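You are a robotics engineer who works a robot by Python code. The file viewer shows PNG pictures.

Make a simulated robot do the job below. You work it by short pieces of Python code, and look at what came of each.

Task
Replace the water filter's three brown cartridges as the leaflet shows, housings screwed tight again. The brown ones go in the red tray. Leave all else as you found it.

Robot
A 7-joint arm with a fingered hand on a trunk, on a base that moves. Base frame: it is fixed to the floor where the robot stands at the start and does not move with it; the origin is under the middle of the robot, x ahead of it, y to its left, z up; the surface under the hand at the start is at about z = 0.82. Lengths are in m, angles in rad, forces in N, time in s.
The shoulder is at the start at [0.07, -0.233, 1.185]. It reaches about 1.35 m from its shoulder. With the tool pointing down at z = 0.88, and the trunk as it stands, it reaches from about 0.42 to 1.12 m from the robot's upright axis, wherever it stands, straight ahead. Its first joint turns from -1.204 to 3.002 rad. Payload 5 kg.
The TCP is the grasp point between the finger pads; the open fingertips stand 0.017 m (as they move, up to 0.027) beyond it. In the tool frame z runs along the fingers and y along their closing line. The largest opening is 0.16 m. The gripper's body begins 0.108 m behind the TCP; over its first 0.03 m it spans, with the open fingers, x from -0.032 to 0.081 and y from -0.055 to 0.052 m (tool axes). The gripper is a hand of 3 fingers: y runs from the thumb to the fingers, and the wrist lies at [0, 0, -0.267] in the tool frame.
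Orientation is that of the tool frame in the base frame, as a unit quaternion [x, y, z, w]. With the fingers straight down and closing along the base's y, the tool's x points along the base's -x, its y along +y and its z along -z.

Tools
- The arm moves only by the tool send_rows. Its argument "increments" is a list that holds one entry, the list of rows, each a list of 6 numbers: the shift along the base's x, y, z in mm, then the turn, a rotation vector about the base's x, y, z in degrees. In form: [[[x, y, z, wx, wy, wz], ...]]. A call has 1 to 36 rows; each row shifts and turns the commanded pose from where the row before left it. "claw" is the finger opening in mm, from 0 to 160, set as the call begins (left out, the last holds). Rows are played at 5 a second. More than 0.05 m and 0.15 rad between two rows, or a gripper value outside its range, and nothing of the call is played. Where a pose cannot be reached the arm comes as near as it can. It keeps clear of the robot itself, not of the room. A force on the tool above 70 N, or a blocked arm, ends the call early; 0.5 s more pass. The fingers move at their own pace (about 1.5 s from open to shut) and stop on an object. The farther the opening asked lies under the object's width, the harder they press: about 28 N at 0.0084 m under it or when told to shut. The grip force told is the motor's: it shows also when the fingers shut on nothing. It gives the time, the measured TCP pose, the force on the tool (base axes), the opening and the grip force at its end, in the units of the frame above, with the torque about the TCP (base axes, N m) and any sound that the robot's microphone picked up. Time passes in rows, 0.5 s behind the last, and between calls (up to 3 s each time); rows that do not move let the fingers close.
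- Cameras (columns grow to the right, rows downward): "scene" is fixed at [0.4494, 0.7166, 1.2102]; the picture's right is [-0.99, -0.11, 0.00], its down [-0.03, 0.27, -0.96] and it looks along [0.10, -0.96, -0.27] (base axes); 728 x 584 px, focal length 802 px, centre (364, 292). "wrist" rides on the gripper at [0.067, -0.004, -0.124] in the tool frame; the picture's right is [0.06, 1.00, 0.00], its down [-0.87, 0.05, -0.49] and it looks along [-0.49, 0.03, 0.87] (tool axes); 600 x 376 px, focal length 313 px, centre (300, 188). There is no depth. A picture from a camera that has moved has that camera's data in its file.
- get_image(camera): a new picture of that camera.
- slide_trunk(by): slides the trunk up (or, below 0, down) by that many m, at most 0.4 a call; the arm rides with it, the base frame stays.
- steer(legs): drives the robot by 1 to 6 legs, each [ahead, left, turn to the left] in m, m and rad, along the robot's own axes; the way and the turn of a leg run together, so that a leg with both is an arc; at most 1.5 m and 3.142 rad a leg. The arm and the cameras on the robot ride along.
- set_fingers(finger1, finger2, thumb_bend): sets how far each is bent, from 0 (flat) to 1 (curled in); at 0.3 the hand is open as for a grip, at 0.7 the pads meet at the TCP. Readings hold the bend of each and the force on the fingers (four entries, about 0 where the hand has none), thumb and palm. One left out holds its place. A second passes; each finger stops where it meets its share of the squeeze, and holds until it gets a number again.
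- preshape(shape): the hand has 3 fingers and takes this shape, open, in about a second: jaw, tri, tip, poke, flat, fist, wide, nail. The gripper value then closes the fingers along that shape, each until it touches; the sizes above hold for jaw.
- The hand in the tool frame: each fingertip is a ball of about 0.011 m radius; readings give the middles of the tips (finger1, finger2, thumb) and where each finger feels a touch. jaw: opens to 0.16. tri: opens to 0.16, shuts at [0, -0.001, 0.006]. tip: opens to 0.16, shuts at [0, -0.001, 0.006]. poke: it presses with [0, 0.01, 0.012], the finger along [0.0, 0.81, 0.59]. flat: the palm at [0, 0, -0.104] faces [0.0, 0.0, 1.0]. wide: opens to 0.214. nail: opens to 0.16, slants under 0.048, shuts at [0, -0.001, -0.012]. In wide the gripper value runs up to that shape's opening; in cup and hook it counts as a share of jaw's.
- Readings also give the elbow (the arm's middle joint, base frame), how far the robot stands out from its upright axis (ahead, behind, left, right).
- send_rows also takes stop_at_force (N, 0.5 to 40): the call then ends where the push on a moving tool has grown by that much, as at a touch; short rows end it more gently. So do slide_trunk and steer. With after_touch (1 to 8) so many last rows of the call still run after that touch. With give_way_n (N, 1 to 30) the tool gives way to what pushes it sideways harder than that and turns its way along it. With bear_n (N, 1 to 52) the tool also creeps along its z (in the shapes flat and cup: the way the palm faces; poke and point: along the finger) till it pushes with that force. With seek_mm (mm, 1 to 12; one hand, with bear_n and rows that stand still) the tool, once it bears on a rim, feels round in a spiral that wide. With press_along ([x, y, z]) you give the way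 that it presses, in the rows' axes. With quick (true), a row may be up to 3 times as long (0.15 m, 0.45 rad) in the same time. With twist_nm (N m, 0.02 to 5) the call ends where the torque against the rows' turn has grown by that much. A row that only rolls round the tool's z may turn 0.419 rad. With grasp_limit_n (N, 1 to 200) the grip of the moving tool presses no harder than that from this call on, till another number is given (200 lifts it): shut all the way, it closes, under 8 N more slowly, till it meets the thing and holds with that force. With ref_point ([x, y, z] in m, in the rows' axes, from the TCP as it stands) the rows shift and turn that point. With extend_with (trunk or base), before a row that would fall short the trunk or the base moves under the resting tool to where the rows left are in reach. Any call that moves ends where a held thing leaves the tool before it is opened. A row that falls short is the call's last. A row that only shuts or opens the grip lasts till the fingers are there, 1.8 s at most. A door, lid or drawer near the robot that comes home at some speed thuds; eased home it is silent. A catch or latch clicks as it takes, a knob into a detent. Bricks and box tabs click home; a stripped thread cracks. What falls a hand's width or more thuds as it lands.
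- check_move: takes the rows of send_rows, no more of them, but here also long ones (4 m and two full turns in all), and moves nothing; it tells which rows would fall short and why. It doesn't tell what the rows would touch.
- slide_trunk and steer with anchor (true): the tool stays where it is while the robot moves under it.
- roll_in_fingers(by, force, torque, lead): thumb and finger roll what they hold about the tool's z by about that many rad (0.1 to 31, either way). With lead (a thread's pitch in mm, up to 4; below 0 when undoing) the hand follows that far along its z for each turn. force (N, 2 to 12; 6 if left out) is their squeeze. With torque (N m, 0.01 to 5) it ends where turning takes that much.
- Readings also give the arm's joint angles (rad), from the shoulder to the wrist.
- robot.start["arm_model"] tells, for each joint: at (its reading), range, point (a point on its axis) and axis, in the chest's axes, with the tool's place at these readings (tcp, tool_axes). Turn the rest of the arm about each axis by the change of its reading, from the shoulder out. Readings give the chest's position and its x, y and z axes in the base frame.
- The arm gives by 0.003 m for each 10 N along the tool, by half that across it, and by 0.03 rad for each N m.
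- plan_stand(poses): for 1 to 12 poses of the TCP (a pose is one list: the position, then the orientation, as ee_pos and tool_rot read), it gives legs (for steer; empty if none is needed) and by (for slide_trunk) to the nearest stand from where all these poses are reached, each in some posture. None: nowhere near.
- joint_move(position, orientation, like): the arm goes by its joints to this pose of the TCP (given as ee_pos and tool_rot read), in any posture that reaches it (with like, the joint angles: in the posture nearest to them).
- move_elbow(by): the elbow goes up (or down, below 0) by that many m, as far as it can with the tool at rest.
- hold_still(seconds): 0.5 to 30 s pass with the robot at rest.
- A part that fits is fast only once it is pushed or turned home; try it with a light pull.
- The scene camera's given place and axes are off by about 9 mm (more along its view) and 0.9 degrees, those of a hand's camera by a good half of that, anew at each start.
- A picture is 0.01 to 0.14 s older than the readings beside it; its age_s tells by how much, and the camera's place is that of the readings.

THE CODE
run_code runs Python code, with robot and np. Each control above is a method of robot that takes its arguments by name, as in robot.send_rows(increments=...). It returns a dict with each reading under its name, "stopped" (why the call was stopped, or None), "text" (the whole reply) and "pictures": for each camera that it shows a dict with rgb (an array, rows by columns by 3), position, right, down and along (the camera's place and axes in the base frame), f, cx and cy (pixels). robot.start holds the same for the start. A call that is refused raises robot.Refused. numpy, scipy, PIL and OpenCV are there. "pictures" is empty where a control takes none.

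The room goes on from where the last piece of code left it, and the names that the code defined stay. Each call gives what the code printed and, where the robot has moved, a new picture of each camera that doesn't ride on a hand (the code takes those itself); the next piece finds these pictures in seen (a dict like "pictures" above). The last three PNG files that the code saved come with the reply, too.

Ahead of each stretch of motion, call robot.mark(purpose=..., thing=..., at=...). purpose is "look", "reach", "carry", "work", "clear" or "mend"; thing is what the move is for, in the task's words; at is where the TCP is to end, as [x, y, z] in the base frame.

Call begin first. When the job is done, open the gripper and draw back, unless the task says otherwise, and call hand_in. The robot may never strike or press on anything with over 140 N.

Request:
begin()

```text
The code runs in /workdir/runs/start0.
time_s: 0.0
ee_pos: [0.7314, 0.1398, 1.0836]
tool_rot: [-0.001, 1.0, 0.0, -0.001]
wrist_force: [-0.1, -0.2, -0.4]
wrist_torque: [-0.01, -0.03, 0.0]
grip_width: 0.1596
gripper_force: 0.0
shape: jaw
bend: [0.3, 0.3, 0.3]
finger forces: [0.0, 0.0, 0.1, 0.0, 0.0, 0.0]
fingertips: [[0.0153, 0.0902, 0.0073], [-0.0154, 0.0907, 0.0073], [-0.0006, -0.0918, 0.0044]]
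joint angles: [2.091, 0.112, -1.754, 1.553, -1.461, 0.515, 1.422]
elbow: [0.5594, -0.2593, 1.4577]
trunk travel left (down, up): [-0.575, 0.365]
robot x, y, heading: [0.0035, 0.0016, -0.004]
stands out: [0.788, 0.28, 0.28, 0.338]
chest position: [0.0071, -0.002, 1.1844]
chest axes: [[1.0, 0.0, -0.0048], [0.0, 1.0, 0.0015], [0.0048, -0.0015, 1.0]]
at 0 s; pictures: scene
```

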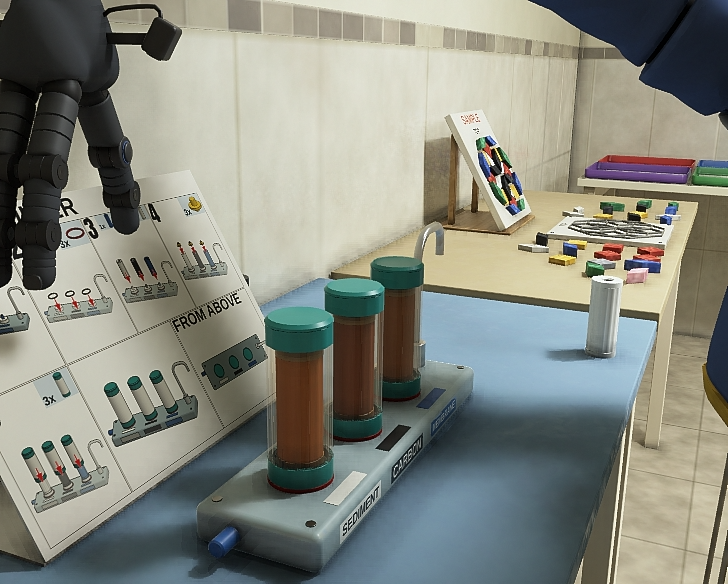

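```python
from PIL import Image
print(robot.start.keys())
print(robot.start['arm_model'])
r=robot.get_image(camera='wrist')
print(r.keys()); print(r['text'])
p=r['pictures']['wrist']
print({k:v for k,v in p.items() if k!='rgb'})
Image.fromarray(p['rgb']).resize((1200,752),Image.LANCZOS).save('w0.png')
s=robot.start['pictures']['scene']
print({k:v for k,v in s.items() if k!='rgb'})
Image.fromarray(s['rgb']).crop((0,150,300,570)).resize((1050,1470),Image.LANCZOS).save('s0.png')
```

```text
dict_keys(['stopped', 'text', 'time_s', 'ee_pos', 'tool_rot', 'wrist_force', 'wrist_torque', 'grip_width', 'gripper_force', 'shape', 'bend', 'finger forces', 'fingertips', 'joint angles', 'elbow', 'trunk travel left (down, up)', 'robot x, y, heading', 'stands out', 'chest position', 'chest axes', 'pictures', 'arm_model'])
{'at': [2.09125, 0.11188, -1.75493, 1.55334, -1.46084, 0.51505, 1.42192], 'range': [[-1.15192, 2.96706], [-0.40143, 2.56563], [-2.56563, 2.56563], [0.03491, 2.51327], [-1.46608, 1.46608], [-2.00713, 2.00713], [-3.00197, 3.00197]], 'point': [[0.0643, -0.1435, 0.0011], [0.0643, -0.2315, 0.0012], [0.2091, -0.2502, 0.0852], [0.5542, -0.2569, 0.2772], [0.672, 0.1517, 0.2553], [0.7186, 0.1446, 0.1737], [0.7191, 0.1445, 0.1187]], 'axis': [[0.0, -1.0, 0.0015], [0.5014, -0.0013, -0.8652], [0.8598, -0.1109, 0.4985], [-0.4753, 0.1832, 0.8605], [0.8564, -0.1279, 0.5002], [0.1483, 0.9889, -0.0011], [0.0085, -0.0024, -1.0]], 'slides': [False, False, False, False, False, False, False], 'tcp': [0.7209, 0.144, -0.093], 'tool_axes': [[-1.0, 0.0001, -0.0085], [0.0001, 1.0, -0.0024], [0.0085, -0.0024, -1.0]]}
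dict_keys(['stopped', 'text', 'taken', 'pictures'])
taken
{'position': array([0.6655, 0.1355, 1.2084]), 'right': array([-6.240e-02,  9.981e-01,  7.000e-04]), 'down': array([0.8701, 0.054 , 0.49  ]), 'along': array([ 0.489 ,  0.0312, -0.8717]), 'f': 313.2, 'cx': 300.0, 'cy': 188.0, 'age_s': 0.035}
{'position': array([0.4494, 0.7166, 1.2102]), 'right': array([-0.9941, -0.1088,  0.    ]), 'down': array([-0.0297,  0.2714, -0.962 ]), 'along': array([ 0.1046, -0.9563, -0.273 ]), 'f': 802.3, 'cx': 364.0, 'cy': 292.0, 'age_s': 0.047}
at 0 s; pictures: w0.png, s0.png
```

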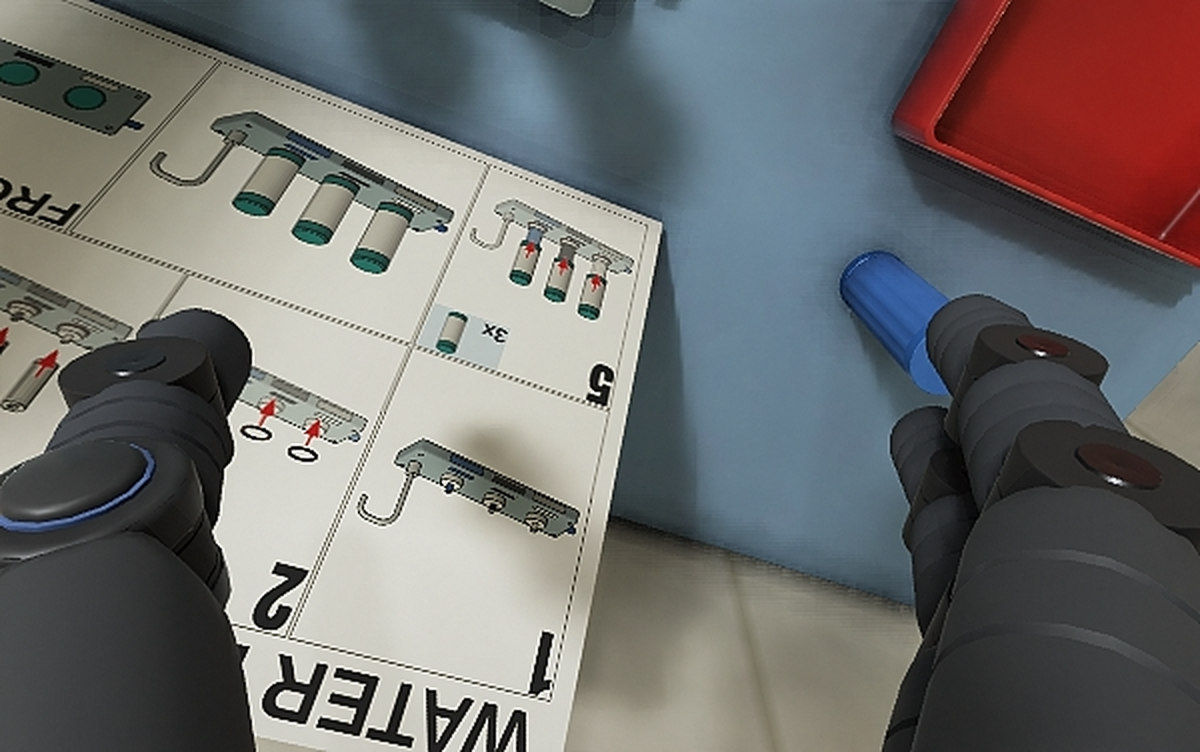

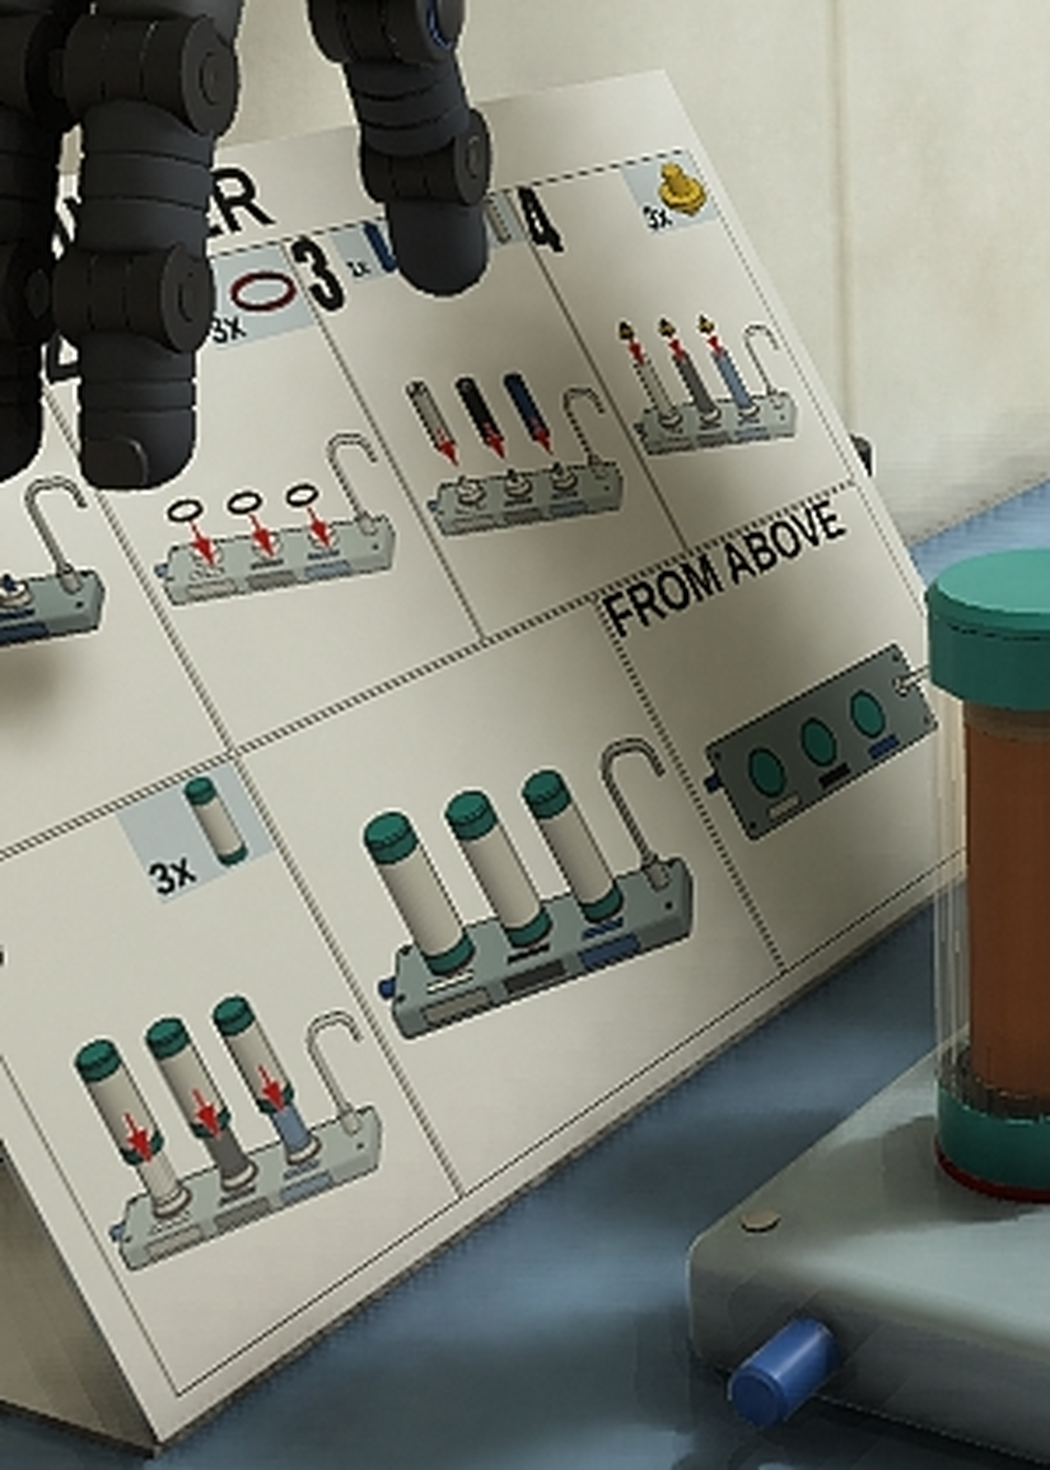

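```python
import cv2
from scipy.spatial.transform import Rotation as R
def ray(p,u,v):
    d=np.array(p['along'])+np.array(p['right'])*(u-p['cx'])/p['f']+np.array(p['down'])*(v-p['cy'])/p['f']
    return np.array(p['position']),d/np.linalg.norm(d)
def onz(p,u,v,z):
    o,d=ray(p,u,v); return o+d*(z-o[2])/d[2]
def proj(p,X):
    X=np.array(X,float)-p['position']; z=X@p['along']
    return np.array([p['cx']+p['f']*(X@p['right'])/z,p['cy']+p['f']*(X@p['down'])/z])
def tri(obs):
    A=np.zeros((3,3));b=np.zeros(3)
    for p,u,v in obs:
        o,d=ray(p,u,v);M=np.eye(3)-np.outer(d,d);A+=M;b+=M@o
    X=np.linalg.solve(A,b)
    return X,[np.round(proj(p,X)-[u,v],1) for p,u,v in obs]
def zoom(p,box,name,k=4,grid=None):
    im=Image.fromarray(p['rgb']).crop(box).resize(((box[2]-box[0])*k,(box[3]-box[1])*k),Image.LANCZOS)
    if grid:
        a=np.array(im).copy()
        for x in range((box[0]//grid+1)*grid,box[2],grid):
            cv2.line(a,((x-box[0])*k,0),((x-box[0])*k,10),(255,255,0),1);cv2.putText(a,str(x),((x-box[0])*k-12,22),0,0.4,(255,255,0),1)
        for y in range((box[1]//grid+1)*grid,box[3],grid):
            cv2.line(a,(0,(y-box[1])*k),(10,(y-box[1])*k),(255,255,0),1);cv2.putText(a,str(y),(12,(y-box[1])*k+4),0,0.4,(255,255,0),1)
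        im=Image.fromarray(a)
    im.save(name)
w0=p; s0=s
zoom(s0,(180,210,490,584),'a.png',4,20)
zoom(s0,(540,240,728,400),'b.png',5,20)
print('white',onz(s0,601,352,.82))
print('blue',onz(w0,437,141,.82))
print('tray',onz(w0,447,65,.82),onz(w0,600,140,.82))
print('leaf',onz(w0,331,110,.82),onz(s0,45,563,.82),tri([(w0,331,110),(s0,45,563)]))
print('base corner',onz(s0,318,574,.82),onz(s0,198,545,.82),onz(s0,470,400,.82))
print('table',onz(s0,657,321,.82),onz(s0,325,278,.82),onz(s0,585,584,.82),onz(w0,305,258,.82),onz(w0,455,303,.82),onz(w0,600,180,.82))
```

```text
white [ 0.23302506 -0.37856413  0.82      ]
blue [0.80160879 0.3244482  0.82      ]
tray [0.7085848  0.31018435 0.82      ] [0.78696411 0.53737862 0.82      ]
leaf [0.76952512 0.18105364 0.82      ] [0.76904781 0.18060021 0.82      ] (array([0.76917682, 0.18091892, 0.82024299]), [array([-0. , -0.2]), array([-0.4, -0. ])])
base corner [0.5459121  0.17090634 0.82      ] [0.65312408 0.14235958 0.82      ] [ 0.41960052 -0.18899948  0.82      ]
table [ 0.12037688 -0.53375362  0.82      ] [ 0.68308405 -0.73895508  0.82      ] [0.33665749 0.16085181 0.82      ] [1.0132835  0.16566948 0.82      ] [1.10230045 0.44163037 0.82      ] [0.84441641 0.56887458 0.82      ]
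at 0 s; pictures: a.png, b.png
```

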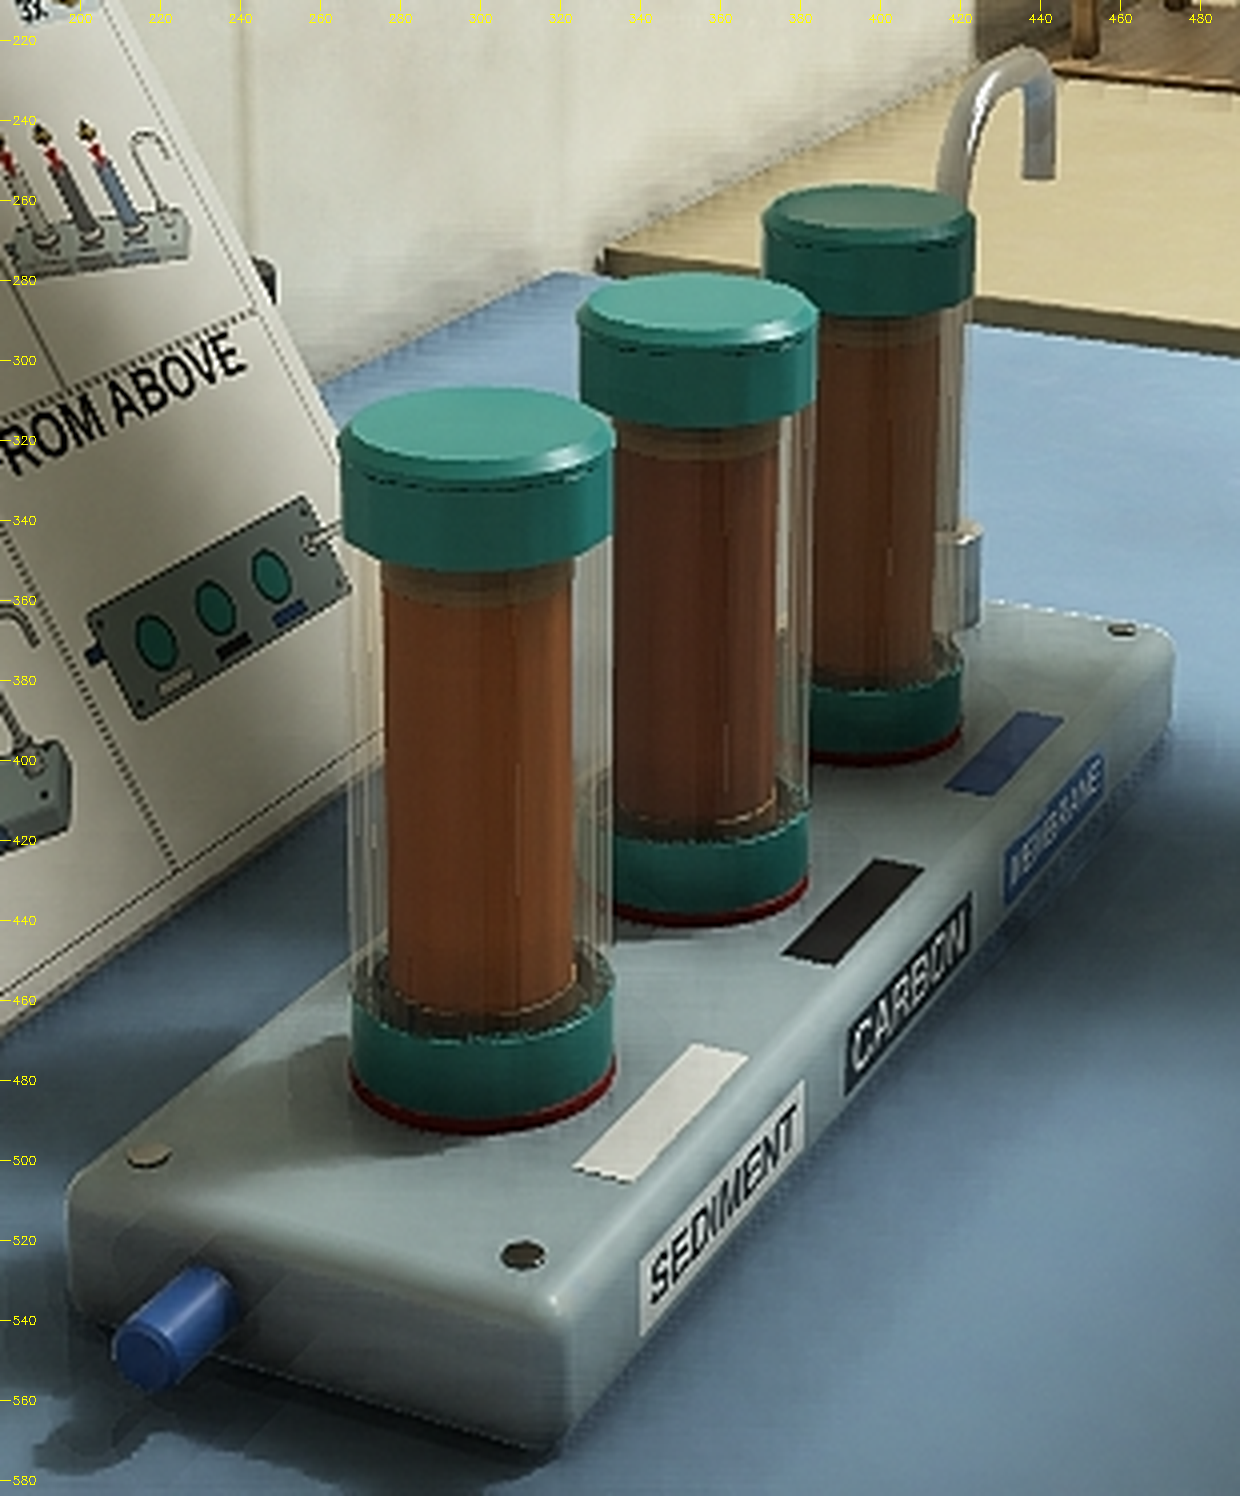

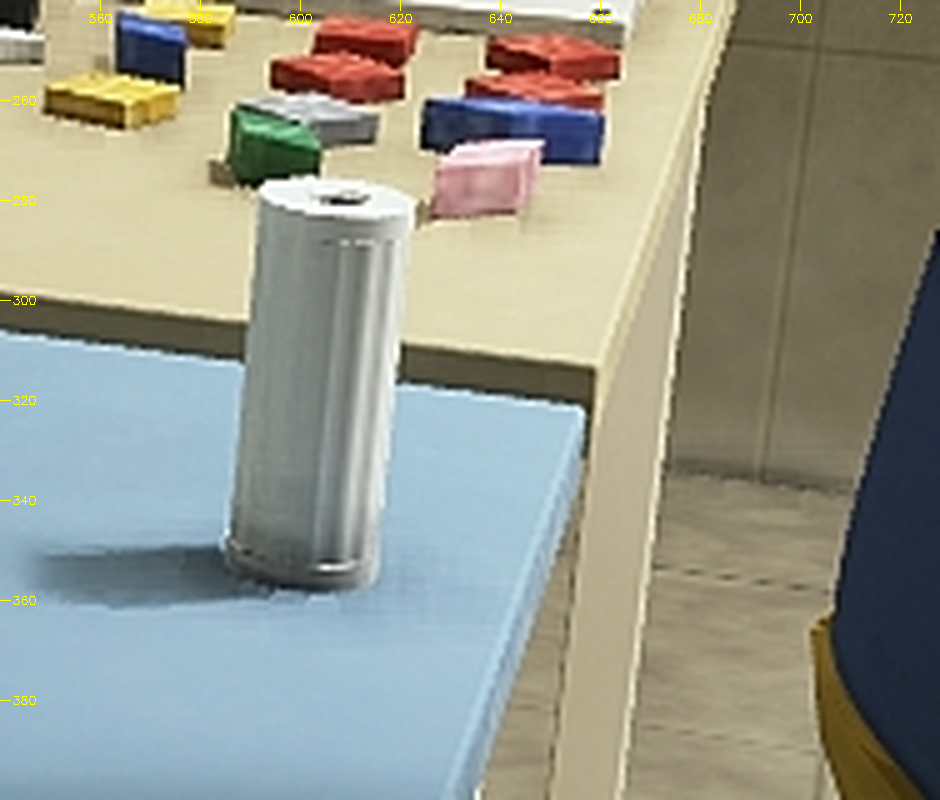

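```python
def zat(p,u,v,xy):
    o,d=ray(p,u,v); t=((np.array(xy)-o[:2])@d[:2])/(d[:2]@d[:2]); return o+t*d
c=onz(s0,317,574,.82); print(zat(s0,318,535,c[:2]))
for zb in (0.85,0.855):
  for (ub,vb,ut,vt,wd) in [(301,477,299,318,69),(353,429,354.5,288,60),(394.5,391.5,397,265.5,53)]:
    b=onz(s0,ub,vb,zb); t=zat(s0,ut,vt,b[:2]); print(b.round(4),t.round(4), wd*((t-s0['position'])@s0['along'])/802.3)
wb=onz(s0,600,352,.82); print(wb, zat(s0,607,280,wb[:2]), 31*((wb-s0['position'])@s0['along'])/802.3)
print('black?',onz(s0,240,276,.925))
print('leaflet',onz(s0,290,385,.82), onz(w0,90,5,.82))
q0=[0,1,0,0]
def quat(yaw,tilt=None):
    r=R.from_euler('z',yaw,degrees=True)*R.from_quat(q0)
    return r.as_quat()
for nm,P in [('white',[0.233,-0.379,0.91]),('blue',[0.80,0.325,0.91]),('h1',[0.58,0.09,0.98]),('h1up',[0.58,0.09,1.14]),('h3',[0.52,-0.1,0.98])]:
    for yaw in (0,-90,90):
        print(nm,yaw,robot.plan_stand(poses=[list(P)+list(quat(yaw))])['text'])
```

```text
[0.54537848 0.17075998 0.85524016]
[0.5774 0.0723 0.85  ] [0.5759 0.072  1.0013] 0.05906065973500204
[ 0.5426 -0.0317  0.85  ] [ 0.5406 -0.032   1.0003] 0.05853633385782185
[ 0.5074 -0.1343  0.85  ] [ 0.5062 -0.1344  0.9985] 0.057971110029117555
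[0.5756 0.0812 0.855 ] [0.5741 0.0809 1.0042] 0.05824082825617083
[ 0.5413 -0.0214  0.855 ] [ 0.5393 -0.0216  1.0032] 0.05772378063936235
[ 0.5066 -0.1225  0.855 ] [ 0.5054 -0.1226  1.0014] 0.05716640278273892
[ 0.23442669 -0.37841073  0.82      ] [ 0.23332303 -0.3781929   0.92516798] 0.043708228464387794
black? [ 0.74024176 -0.3451355   0.925     ]
leaflet [ 0.64510072 -0.21173779  0.82      ] [ 0.67302589 -0.08898817  0.82      ]
white 0 legs: []
by: -0.4
white -90 legs: []
by: -0.4
white 90 legs: []
by: -0.4
blue 0 legs: [[0.075, 0.0, 0.0]]
by: 0.0
blue -90 legs: [[0.0, 0.0, 0.262]]
by: 0.0
blue 90 legs: [[0.075, 0.0, 0.0]]
by: 0.0
h1 0 legs: []
by: 0.0
h1 -90 legs: []
by: 0.0
h1 90 legs: []
by: 0.0
h1up 0 legs: []
by: 0.0
h1up -90 legs: []
by: 0.0
h1up 90 legs: []
by: 0.0
h3 0 legs: []
by: 0.0
h3 -90 legs: []
by: 0.0
h3 90 legs: []
by: 0.0
at 0 s; pictures: scene
```

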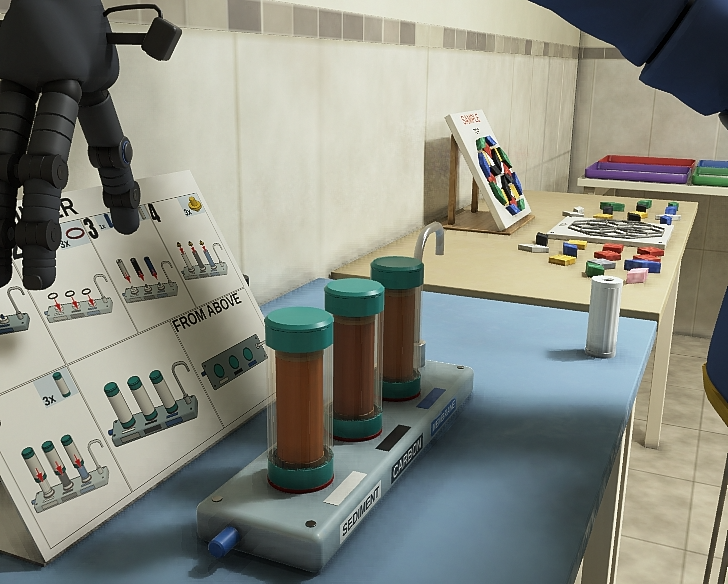

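```python
AM=robot.start['arm_model']
Jp=np.array(AM['point']);Ja=np.array(AM['axis']);Ja/=np.linalg.norm(Ja,axis=1)[:,None];Jat=np.array(AM['at']);Jr=np.array(AM['range'])
T0=np.array(AM['tcp']);R0=np.array(AM['tool_axes']).T
def fk(q,chest=None,CA=None):
    chest=np.array(robot.start['chest position']) if chest is None else np.array(chest)
    CA=np.array(robot.start['chest axes']).T if CA is None else CA
    Rm=np.eye(3);t=np.zeros(3);pts=[]
    for i in range(7):
        pts.append(chest+CA@(Rm@Jp[i]+t))
        Ri=R.from_rotvec(Ja[i]*(q[i]-Jat[i])).as_matrix()
        t=t+Rm@(Jp[i]-Ri@Jp[i]);Rm=Rm@Ri
    return chest+CA@(Rm@T0+t),CA@Rm@R0,pts
print(fk(Jat)[:2])
from scipy.optimize import least_squares
def ik(P,Q,seed,chest=None,CA=None,w=0.002):
    Rt=R.from_quat(Q)
    def f(q):
        p,Rm,_=fk(q,chest,CA)
        return np.r_[p-P,0.3*(R.from_matrix(Rm)*Rt.inv()).as_rotvec(),w*(q-seed)[:6]]
    s=least_squares(f,np.clip(seed,Jr[:,0]+1e-3,Jr[:,1]-1e-3),bounds=(Jr[:,0],Jr[:,1]))
    return s.x,np.linalg.norm(s.fun[:6])
for nm,P in [('h1',[0.576,0.08,0.99]),('h1up',[0.576,0.08,1.14]),('h2',[0.54,-0.02,0.99]),('h3',[0.506,-0.12,0.99]),('h3up',[0.506,-0.12,1.14]),('blue',[0.80,0.325,0.91]),('black',[0.74,-0.345,0.91]),('white',[0.234,-0.378,0.91]),('tray',[0.62,0.45,0.92])]:
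    q,e=ik(np.array(P),quat(0),Jat); print(nm,q.round(2),round(e,4),fk(q)[2][3].round(2))
print(robot.check_move(increments=[[[-155,-60,-20,0,0,-70]]])['text'])
print(robot.check_move(increments=[[[70,185,0,0,0,0],[0,0,-170,0,0,0]]])['text'])
print(robot.check_move(increments=[[[-497,-518,0,0,0,0],[0,0,-170,0,0,0]]])['text'])
```

```text
(array([0.7275536 , 0.1421395 , 1.08815568]), array([[-1.0000408e+00,  8.8480000e-05,  3.7000000e-03],
       [ 1.1275000e-04,  1.0000036e+00, -9.0000000e-04],
       [-3.6998500e-03, -9.0048000e-04, -1.0000444e+00]]))
h1 [ 2.02  0.27 -1.71  2.06 -1.35  0.37  1.8 ] 0.0 [ 0.57 -0.35  1.42]
h1up [ 2.18  0.28 -1.61  1.96 -1.46  0.6   1.7 ] 0.0 [ 0.52 -0.35  1.5 ]
h2 [ 2.04  0.45 -1.72  2.25 -1.35  0.37  1.81] 0.0 [ 0.54 -0.45  1.42]
h3 [ 2.08  0.66 -1.74  2.41 -1.37  0.38  1.75] 0.0 [ 0.48 -0.55  1.41]
h3up [ 2.29  0.66 -1.64  2.29 -1.47  0.67  1.65] 0.0 [ 0.42 -0.55  1.49]
blue [ 1.87 -0.28 -1.92  1.04 -1.34  0.47  1.32] 0.0 [ 0.58 -0.05  1.33]
black [ 1.99  0.87 -1.99  1.85 -1.41  0.23  0.94] 0.0 [ 0.43 -0.64  1.33]
white [ 2.6   1.35 -2.57  2.51 -1.47  0.45  1.06] 0.1511 [ 0.17 -0.78  1.29]
tray [ 1.82 -0.4  -1.67  1.2  -1.47  0.28  1.6 ] 0.0033 [0.56 0.02 1.31]
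every row is in reach
fingertips at the last pose, as now bent (base frame): [[0.655, 0.127, 1.058], [0.665, 0.098, 1.058], [0.489, 0.05, 1.06]]
every row is in reach
fingertips at the last pose, as now bent (base frame): [[0.785, 0.417, 0.908], [0.815, 0.417, 0.908], [0.8, 0.235, 0.91]]
would fall short: row 1, 2 (row 1: joint 4 at its end (1 is at the shoulder); short by 0.295 m and 0.0 rad; the last pose is in reach with the trunk moved by -0.35 m; with extend_with the robot looks for a place from which the rows are in reach)
fingertips at the last pose, as now bent (base frame): [[0.218, -0.286, 0.908], [0.248, -0.286, 0.908], [0.233, -0.468, 0.91]]
at 0 s; pictures: scene
```

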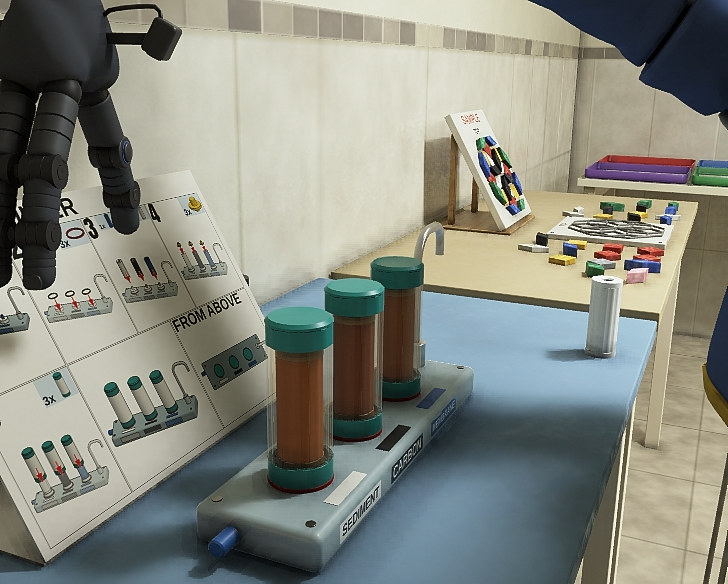

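```python
from scipy.spatial.transform import Slerp
last=robot.start
def cur():
    return np.array(last['ee_pos']),R.from_quat(last['tool_rot'])
def yaw_of(rot):
    m=(rot*R.from_quat(q0).inv()).as_matrix(); return np.degrees(np.arctan2(m[1,0],m[0,0]))
def show(r,full=False):
    global last
    last=r
    if full: print(r['text']); return r
    P,rot=cur()
    print('t',r['time_s'],'P',P.round(4),'yaw',round(yaw_of(rot),1),'z',rot.as_matrix()[:,2].round(3),'F',r['wrist_force'],'T',r['wrist_torque'],'w',r['grip_width'],'g',r['gripper_force'],'j',np.round(r['joint angles'],2),'stop',r['stopped'])
    for l in r['text'].split('\n'):
        if ':' not in l or any(k in l.lower() for k in ('sound','heard','click','thud','short','crack')): print('  >',l)
    return r
def mkrows(wps,dyaw=0,step=0.04,rstep=7.5,rnd=0.03,yspan=(0,1),fix=True,start=None):
    # smooth path through waypoints (corners rounded), turning dyaw deg about z on the way
    P,rot=cur()
    if start is not None: P=np.array(start)
    pts=[P]+[np.array(w,float) for w in wps]
    dense=[pts[0]]
    for i in range(1,len(pts)-1):
        a,b,c=pts[i-1],pts[i],pts[i+1]
        r_=min(rnd,np.linalg.norm(b-a)/2,np.linalg.norm(c-b)/2)
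        p0=b+(a-b)/np.linalg.norm(a-b)*r_;p2=b+(c-b)/np.linalg.norm(c-b)*r_
        for t in np.linspace(0,1,9): dense.append((1-t)**2*p0+2*t*(1-t)*b+t*t*p2)
    dense.append(pts[-1]);dense=np.array(dense)
    sl=np.r_[0,np.cumsum(np.linalg.norm(np.diff(dense,axis=0),axis=1))];L=sl[-1]
    n=int(max(np.ceil(L/step),np.ceil(abs(dyaw)/rstep/(yspan[1]-yspan[0])),1))
    w=np.r_[0.5,np.ones(n-1),0.5] if n>=2 else np.ones(1)
    u=np.r_[0,np.cumsum(w)]/w.sum()
    pos=np.array([np.interp(u*L,sl,dense[:,k]) for k in range(3)]).T
    yy=np.clip((u-yspan[0])/(yspan[1]-yspan[0]),0,1)*dyaw
    rows=np.zeros((len(u)-1,6));rows[:,:3]=np.diff(pos,axis=0)*1000;rows[:,5]=np.diff(yy)
    return rows
def send(rows,**kw):
    rows=np.array(rows,float)
    for i in range(0,len(rows),36):
        r=robot.send_rows(increments=[rows[i:i+36].round(3).tolist()],**kw); show(r)
        if r['stopped']: break
    return r
def wpic(name,k=2):
    p=robot.get_image(camera='wrist')['pictures']['wrist']
    Image.fromarray(p['rgb']).resize((600*k,376*k),Image.LANCZOS).save(name); return p
def spic():
    return robot.get_image(camera='scene')['pictures']['scene']
robot.mark(purpose='reach',thing='sediment housing',at=[0.575,0.081,1.06])
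r=send(mkrows([[0.575,0.081,1.06]],dyaw=-50),claw=90)
print(r['text'])
w1=wpic('w1.png')
```

```text
t 2.2 P [0.5763 0.0821 1.0609] yaw -49.9 z [ 0.005  0.006 -1.   ] F [-0.1, -0.2, -1.0] T [0.0, 0.0, 0.02] w 0.0894 g 0.1 j [ 2.24  0.26 -1.81  2.05 -1.2   0.54  2.68] stop None
time_s: 2.2
ee_pos: [0.5763, 0.0821, 1.0609]
tool_rot: [0.422, 0.907, 0.004, 0.001]
wrist_force: [-0.1, -0.2, -1.0]
wrist_torque: [0.0, 0.0, 0.02]
grip_width: 0.0894
gripper_force: 0.1
shape: jaw
bend: [0.48, 0.48, 0.48]
finger forces: [0.0, 0.0, 0.1, 0.1, 0.0, 0.1]
fingertips: [[0.0143, 0.0548, 0.0076], [-0.0146, 0.0542, 0.007], [-0.0002, -0.0559, 0.005]]
joint angles: [2.239, 0.255, -1.813, 2.046, -1.204, 0.536, 2.681]
elbow: [0.5076, -0.3364, 1.5214]
joints allow a turn about the tool's z of: [0.349, -5.934]
trunk travel left (down, up): [-0.575, 0.365]
robot x, y, heading: [0.0035, 0.0016, -0.004]
stands out: [0.661, 0.28, 0.28, 0.425]
chest position: [0.0053, -0.002, 1.1852]
chest axes: [[1.0, 0.0, -0.0042], [0.0, 1.0, 0.002], [0.0042, -0.002, 1.0]]
at 2 s; pictures: scene, w1.png
```

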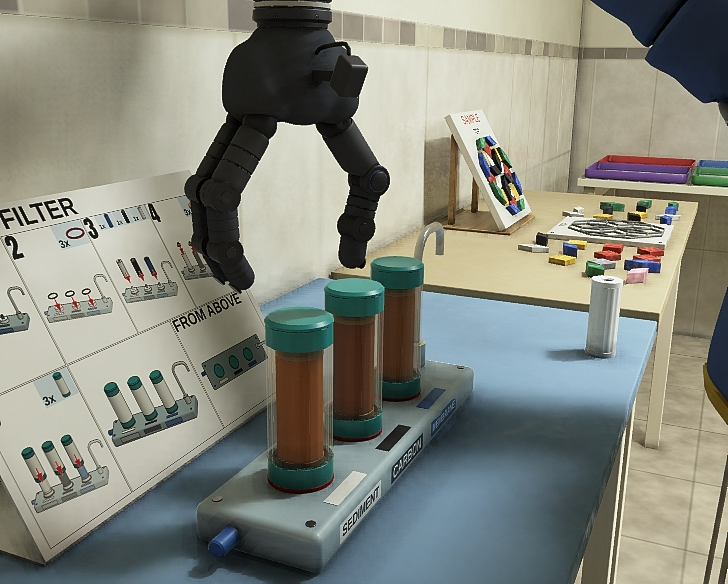

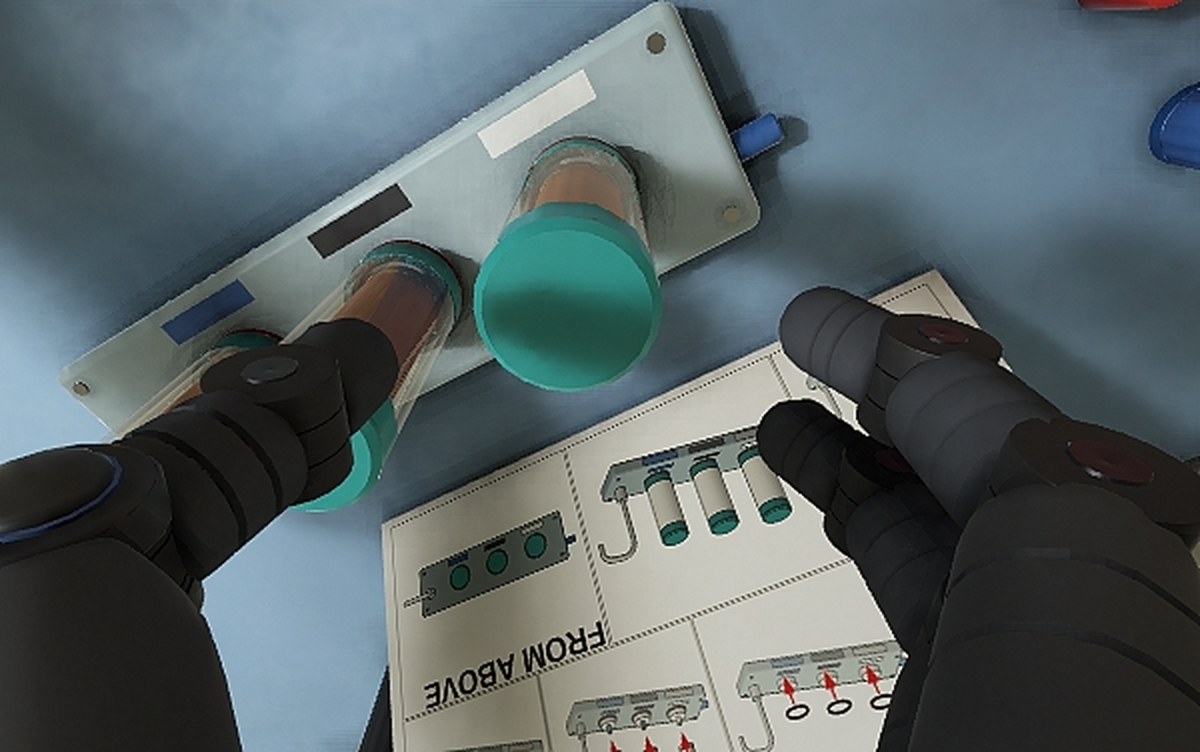

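```python
s1=seen['scene']
zoom(w1,(220,50,350,210),'a.png',7,10)
zoom(s1,(255,295,345,370),'b.png',10,10)
print('screwA',tri([(w1,328,21.3),(s0,310.7,523.7)]))
print('screwB',tri([(w1,366,107),(s0,217,499)]))
print('screwC',tri([(w1,40.5,194),(s0,460.5,367.5)]))
print('lab',tri([(w1,292.5,34.5),(s0,338,505.5)]),tri([(w1,246.5,79),(s0,353,471)]))
print('leaf',tri([(w1,467.5,134.5),(s0,45,563),(w0,331,110)]))
print('top',tri([(w1,284,156),(s0,299,317.5)]))
# fingertips in scene
P,rot=cur()
for f in last['fingertips']: print(proj(s1,P+rot.apply(f)),proj(w1,P+rot.apply(f))*2)
```

```text
screwA (array([0.55608993, 0.14419749, 0.8480848 ]), [array([-0.1, -0.1]), array([-0.1, -0. ])])
screwB (array([0.64358121, 0.1161869 , 0.84917753]), [array([-0.6, -0.5]), array([-0.8, -0.3])])
screwC (array([ 0.4324254 , -0.24203467,  0.84043503]), [array([-1.2, -0.2]), array([-0.8,  0.3])])
lab (array([0.53875234, 0.11254216, 0.84725489]), [array([-0.8, -0.6]), array([-1., -0.])]) (array([0.53315854, 0.04938877, 0.84632868]), [array([-0.4, -0.3]), array([-0.5,  0. ])])
leaf (array([0.76965986, 0.18002025, 0.81976043]), [array([ 0.6, -0.8]), array([-0.3, -0.2]), array([-0.8,  0. ])])
top (array([0.57806583, 0.06597236, 1.000004  ]), [array([-1.3, -1. ]), array([-1.1, -0.3])])
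[241.82435517 274.07562285] [842.75942699 307.99497704]
[226.83352674 265.80088988] [811.43794345 416.37995983]
[351.44595958 250.70321957] [352.41258781 341.56385696]
at 2 s; pictures: a.png, b.png
```

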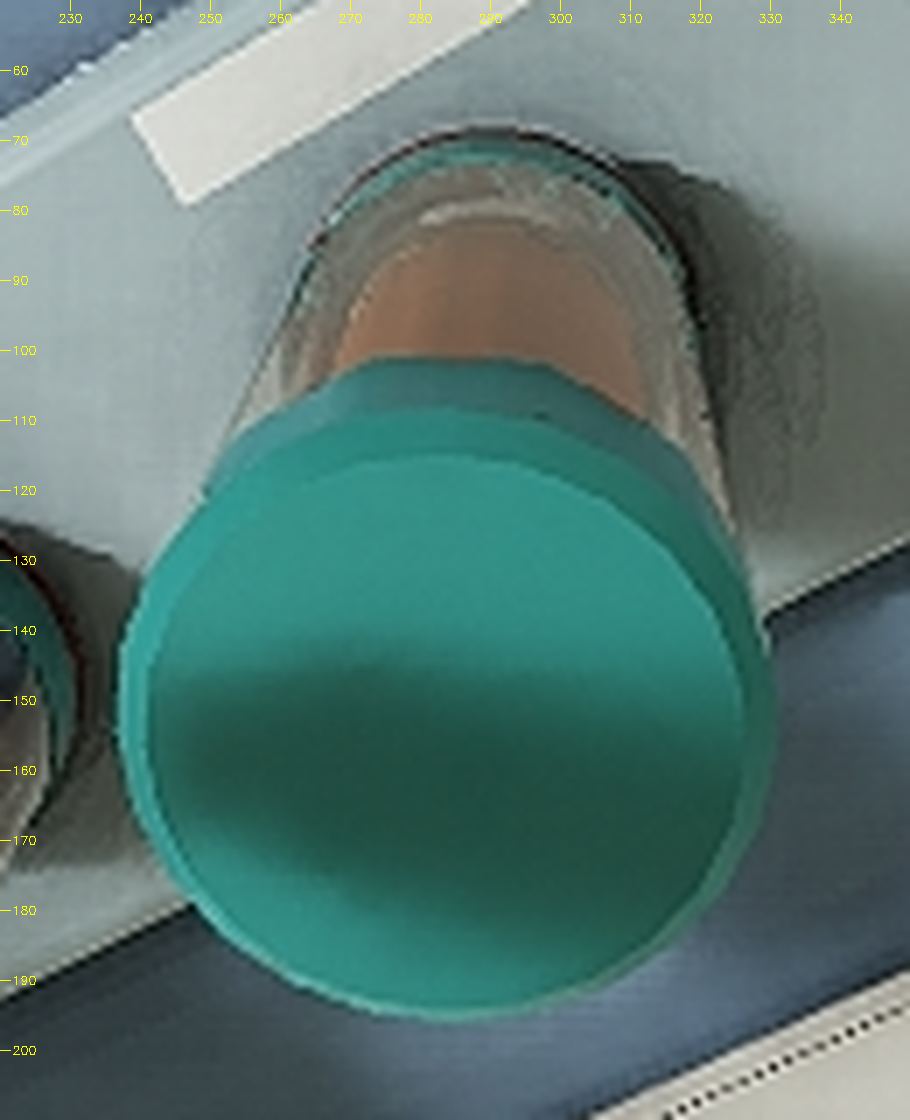

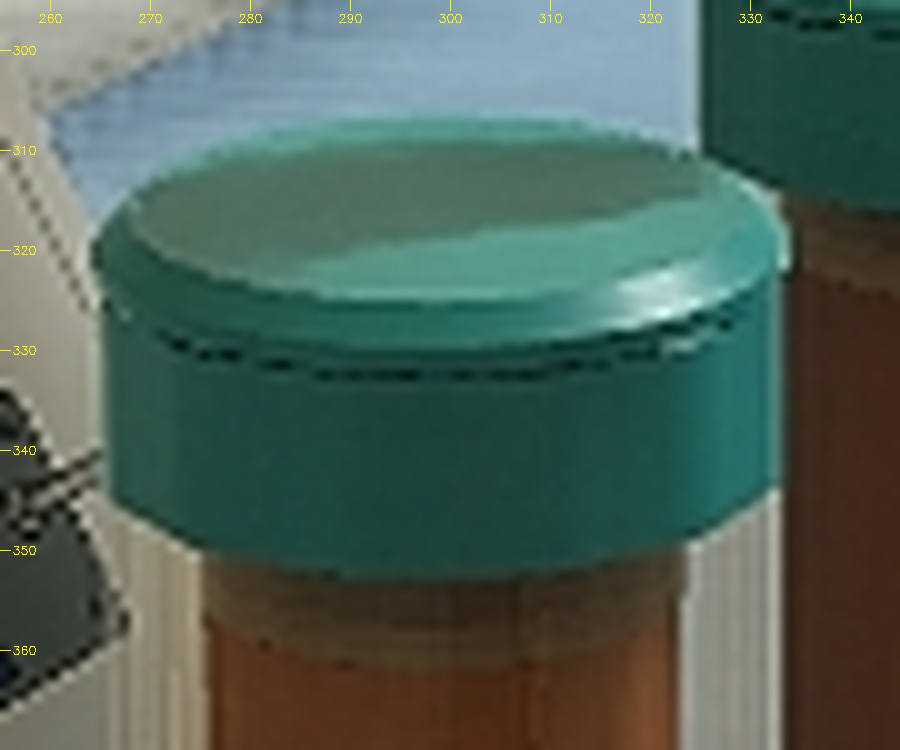

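```python
robot.mark(purpose='reach',thing='sediment housing',at=[0.578,0.067,0.99])
r=send(mkrows([[0.578,0.067,1.03],[0.578,0.067,0.99]],step=0.025,rnd=0.015),claw=84)
w2=wpic('w2.png')
r=send([[0]*6],claw=40)
print(r['text'])
def tips():
    P,rot=cur(); return np.array([P+rot.apply(f) for f in last['fingertips']])
def circ(t):
    A=np.c_[2*t[:,0],2*t[:,1],np.ones(3)];b=(t[:,:2]**2).sum(1);x=np.linalg.solve(A,b);return x[:2],np.sqrt(x[2]+x[0]**2+x[1]**2)
print(tips(),circ(tips()))
w3=wpic('w3.png')
```

```text
t 4.1 P [0.5759 0.0672 0.9906] yaw -49.8 z [ 0.004  0.005 -1.   ] F [-0.4, -0.2, 0.5] T [0.01, -0.01, 0.0] w 0.0831 g 0.1 j [ 2.16  0.26 -1.87  2.09 -1.17  0.42  2.7 ] stop None
t 5.4 P [0.5755 0.0668 0.9891] yaw -49.8 z [ 0.005  0.006 -1.   ] F [2.8, 0.5, -0.4] T [0.01, -0.05, 0.02] w 0.0493 g 28.0 j [ 2.16  0.26 -1.87  2.1  -1.17  0.42  2.7 ] stop None
time_s: 5.4
ee_pos: [0.5755, 0.0668, 0.9891]
tool_rot: [0.421, 0.907, 0.004, 0.001]
wrist_force: [2.8, 0.5, -0.4]
mean force: [1.2, 0.16, -0.18]
wrist_torque: [0.01, -0.05, 0.02]
grip_width: 0.0493
gripper_force: 28.0
shape: jaw
bend: [0.56, 0.6, 0.58]
finger forces: [15.3, 9.4, 0.0, 0.0, 23.5, 0.0]
fingertips: [[0.0153, 0.0379, 0.0056], [-0.015, 0.0318, 0.0053], [0.0003, -0.0336, 0.0041]]
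touch: [[0.013, 0.0317, 0.0044], [-0.0101, 0.0255, 0.0044], [0.0019, -0.026, 0.0043]]
joint angles: [2.161, 0.264, -1.866, 2.096, -1.166, 0.417, 2.704]
elbow: [0.538, -0.3449, 1.4821]
joints allow a turn about the tool's z of: [0.349, -5.934]
trunk travel left (down, up): [-0.575, 0.365]
robot x, y, heading: [0.0035, 0.0016, -0.004]
stands out: [0.655, 0.28, 0.28, 0.434]
chest position: [0.0059, -0.0006, 1.1834]
chest axes: [[1.0, 0.0, -0.0047], [0.0, 1.0, 0.0021], [0.0047, -0.0021, 1.0]]
[[0.59459952 0.10298432 0.98383091]
 [0.60949719 0.07590281 0.98403441]
 [0.54966537 0.04536821 0.98472849]] (array([0.57302687, 0.07347871]), np.float64(0.03655078885027484))
at 5 s; pictures: scene, w2.png, w3.png
```

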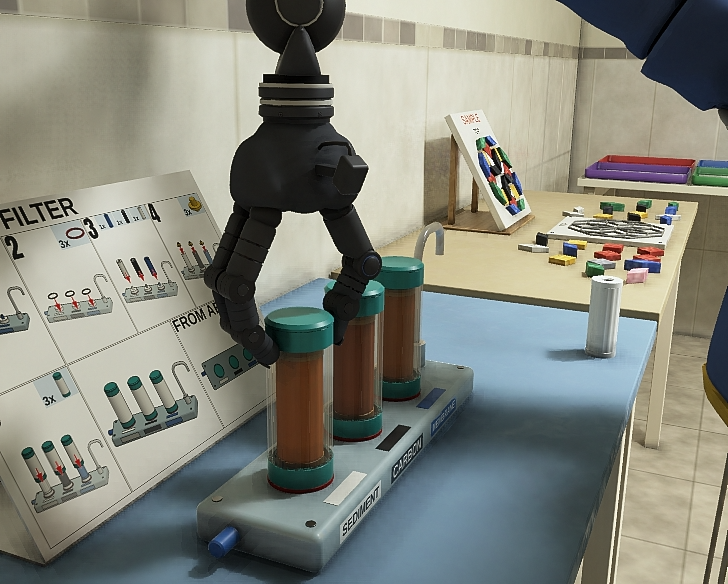

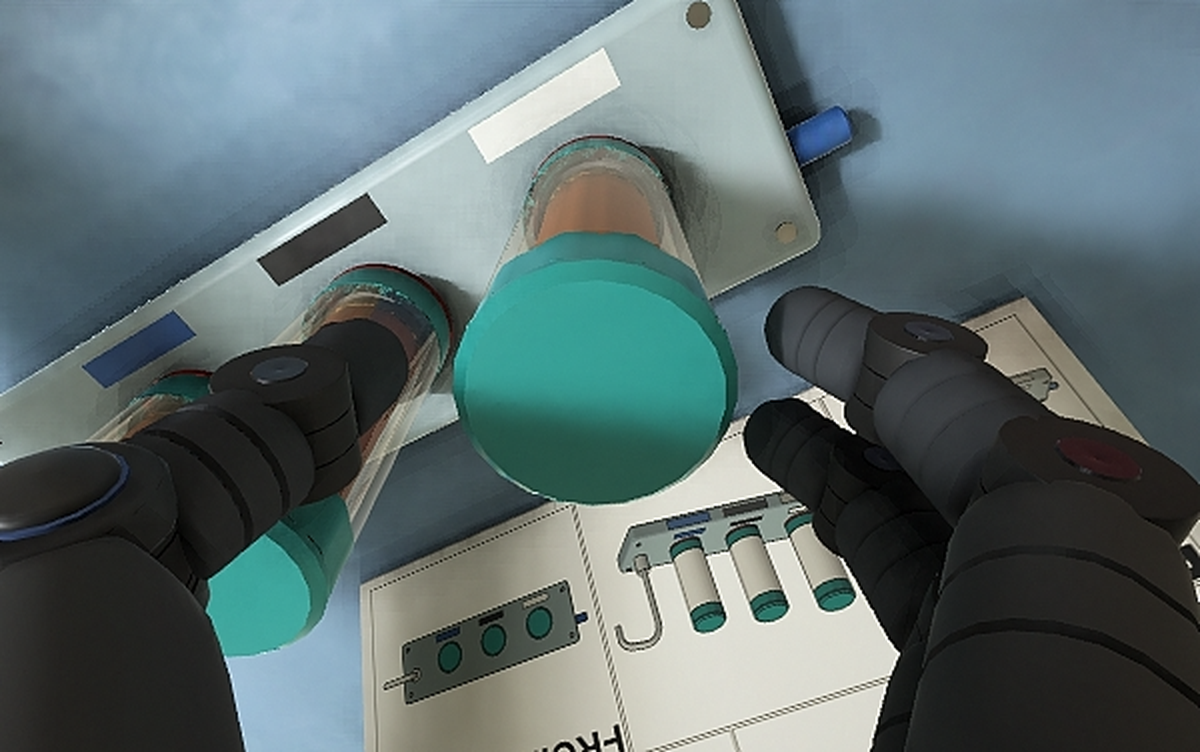

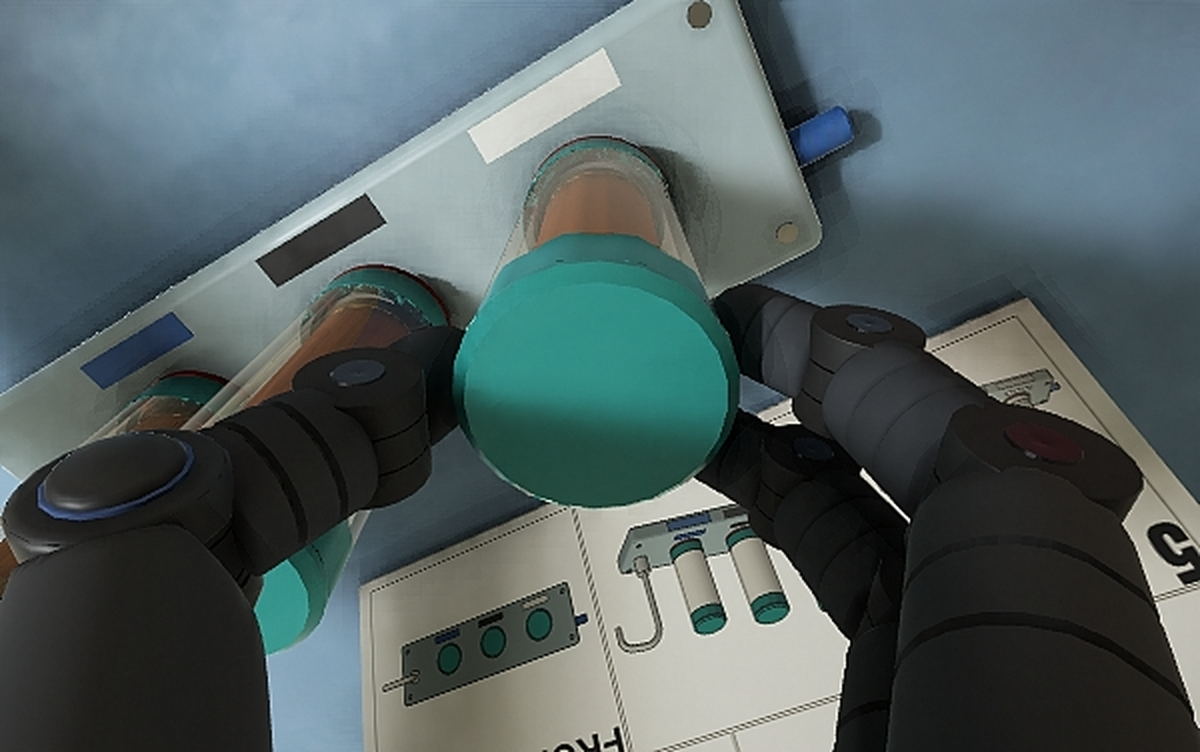

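```python
H1=np.array([0.5733,0.0732])
P,rot=cur()
robot.mark(purpose='work',thing='sediment housing',at=[0.573,0.073,0.992])
rows=[[0,0,0.02,0,0,3],[0,0,0.04,0,0,6]]+[[0,0,0.06,0,0,8]]*12
r=send(rows,ref_point=[H1[0]-P[0],H1[1]-P[1],0],twist_nm=2.5)
print(r['text']); print(circ(tips()))
w4=wpic('w4.png')
```

```text
t 8.7 P [0.5801 0.079  0.9908] yaw 55.2 z [-0.002 -0.001 -1.   ] F [1.2, 0.8, 0.3] T [0.05, 0.03, -0.02] w 0.0481 g 27.7 j [ 2.26  0.21 -1.98  2.08 -1.02  0.46  0.9 ] stop None
time_s: 8.7
ee_pos: [0.5801, 0.079, 0.9908]
tool_rot: [-0.463, 0.886, 0.0, -0.001]
wrist_force: [1.2, 0.8, 0.3]
wrist_torque: [0.05, 0.03, -0.02]
grip_width: 0.0481
gripper_force: 27.7
shape: jaw
bend: [0.57, 0.6, 0.58]
finger forces: [15.2, 10.0, 0.0, 0.0, 24.6, 0.0]
fingertips: [[0.0149, 0.0364, 0.0062], [-0.0146, 0.0303, 0.0053], [0.0003, -0.0336, 0.0041]]
touch: [[0.0127, 0.0302, 0.0044], [-0.0101, 0.0261, 0.0045], [0.0021, -0.0258, 0.0042]]
joint angles: [2.26, 0.206, -1.984, 2.08, -1.019, 0.464, 0.901]
elbow: [0.5074, -0.3135, 1.5231]
joints allow a turn about the tool's z of: [2.094, -4.014]
trunk travel left (down, up): [-0.575, 0.365]
robot x, y, heading: [0.0035, 0.0016, -0.004]
stands out: [0.658, 0.28, 0.28, 0.408]
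chest position: [0.0057, -0.0004, 1.1836]
chest axes: [[1.0, 0.0002, -0.0045], [-0.0002, 1.0, 0.002], [0.0045, -0.002, 1.0]]
(array([0.57495364, 0.07438228]), np.float64(0.035765775377901016))
at 9 s; pictures: scene, w4.png
```

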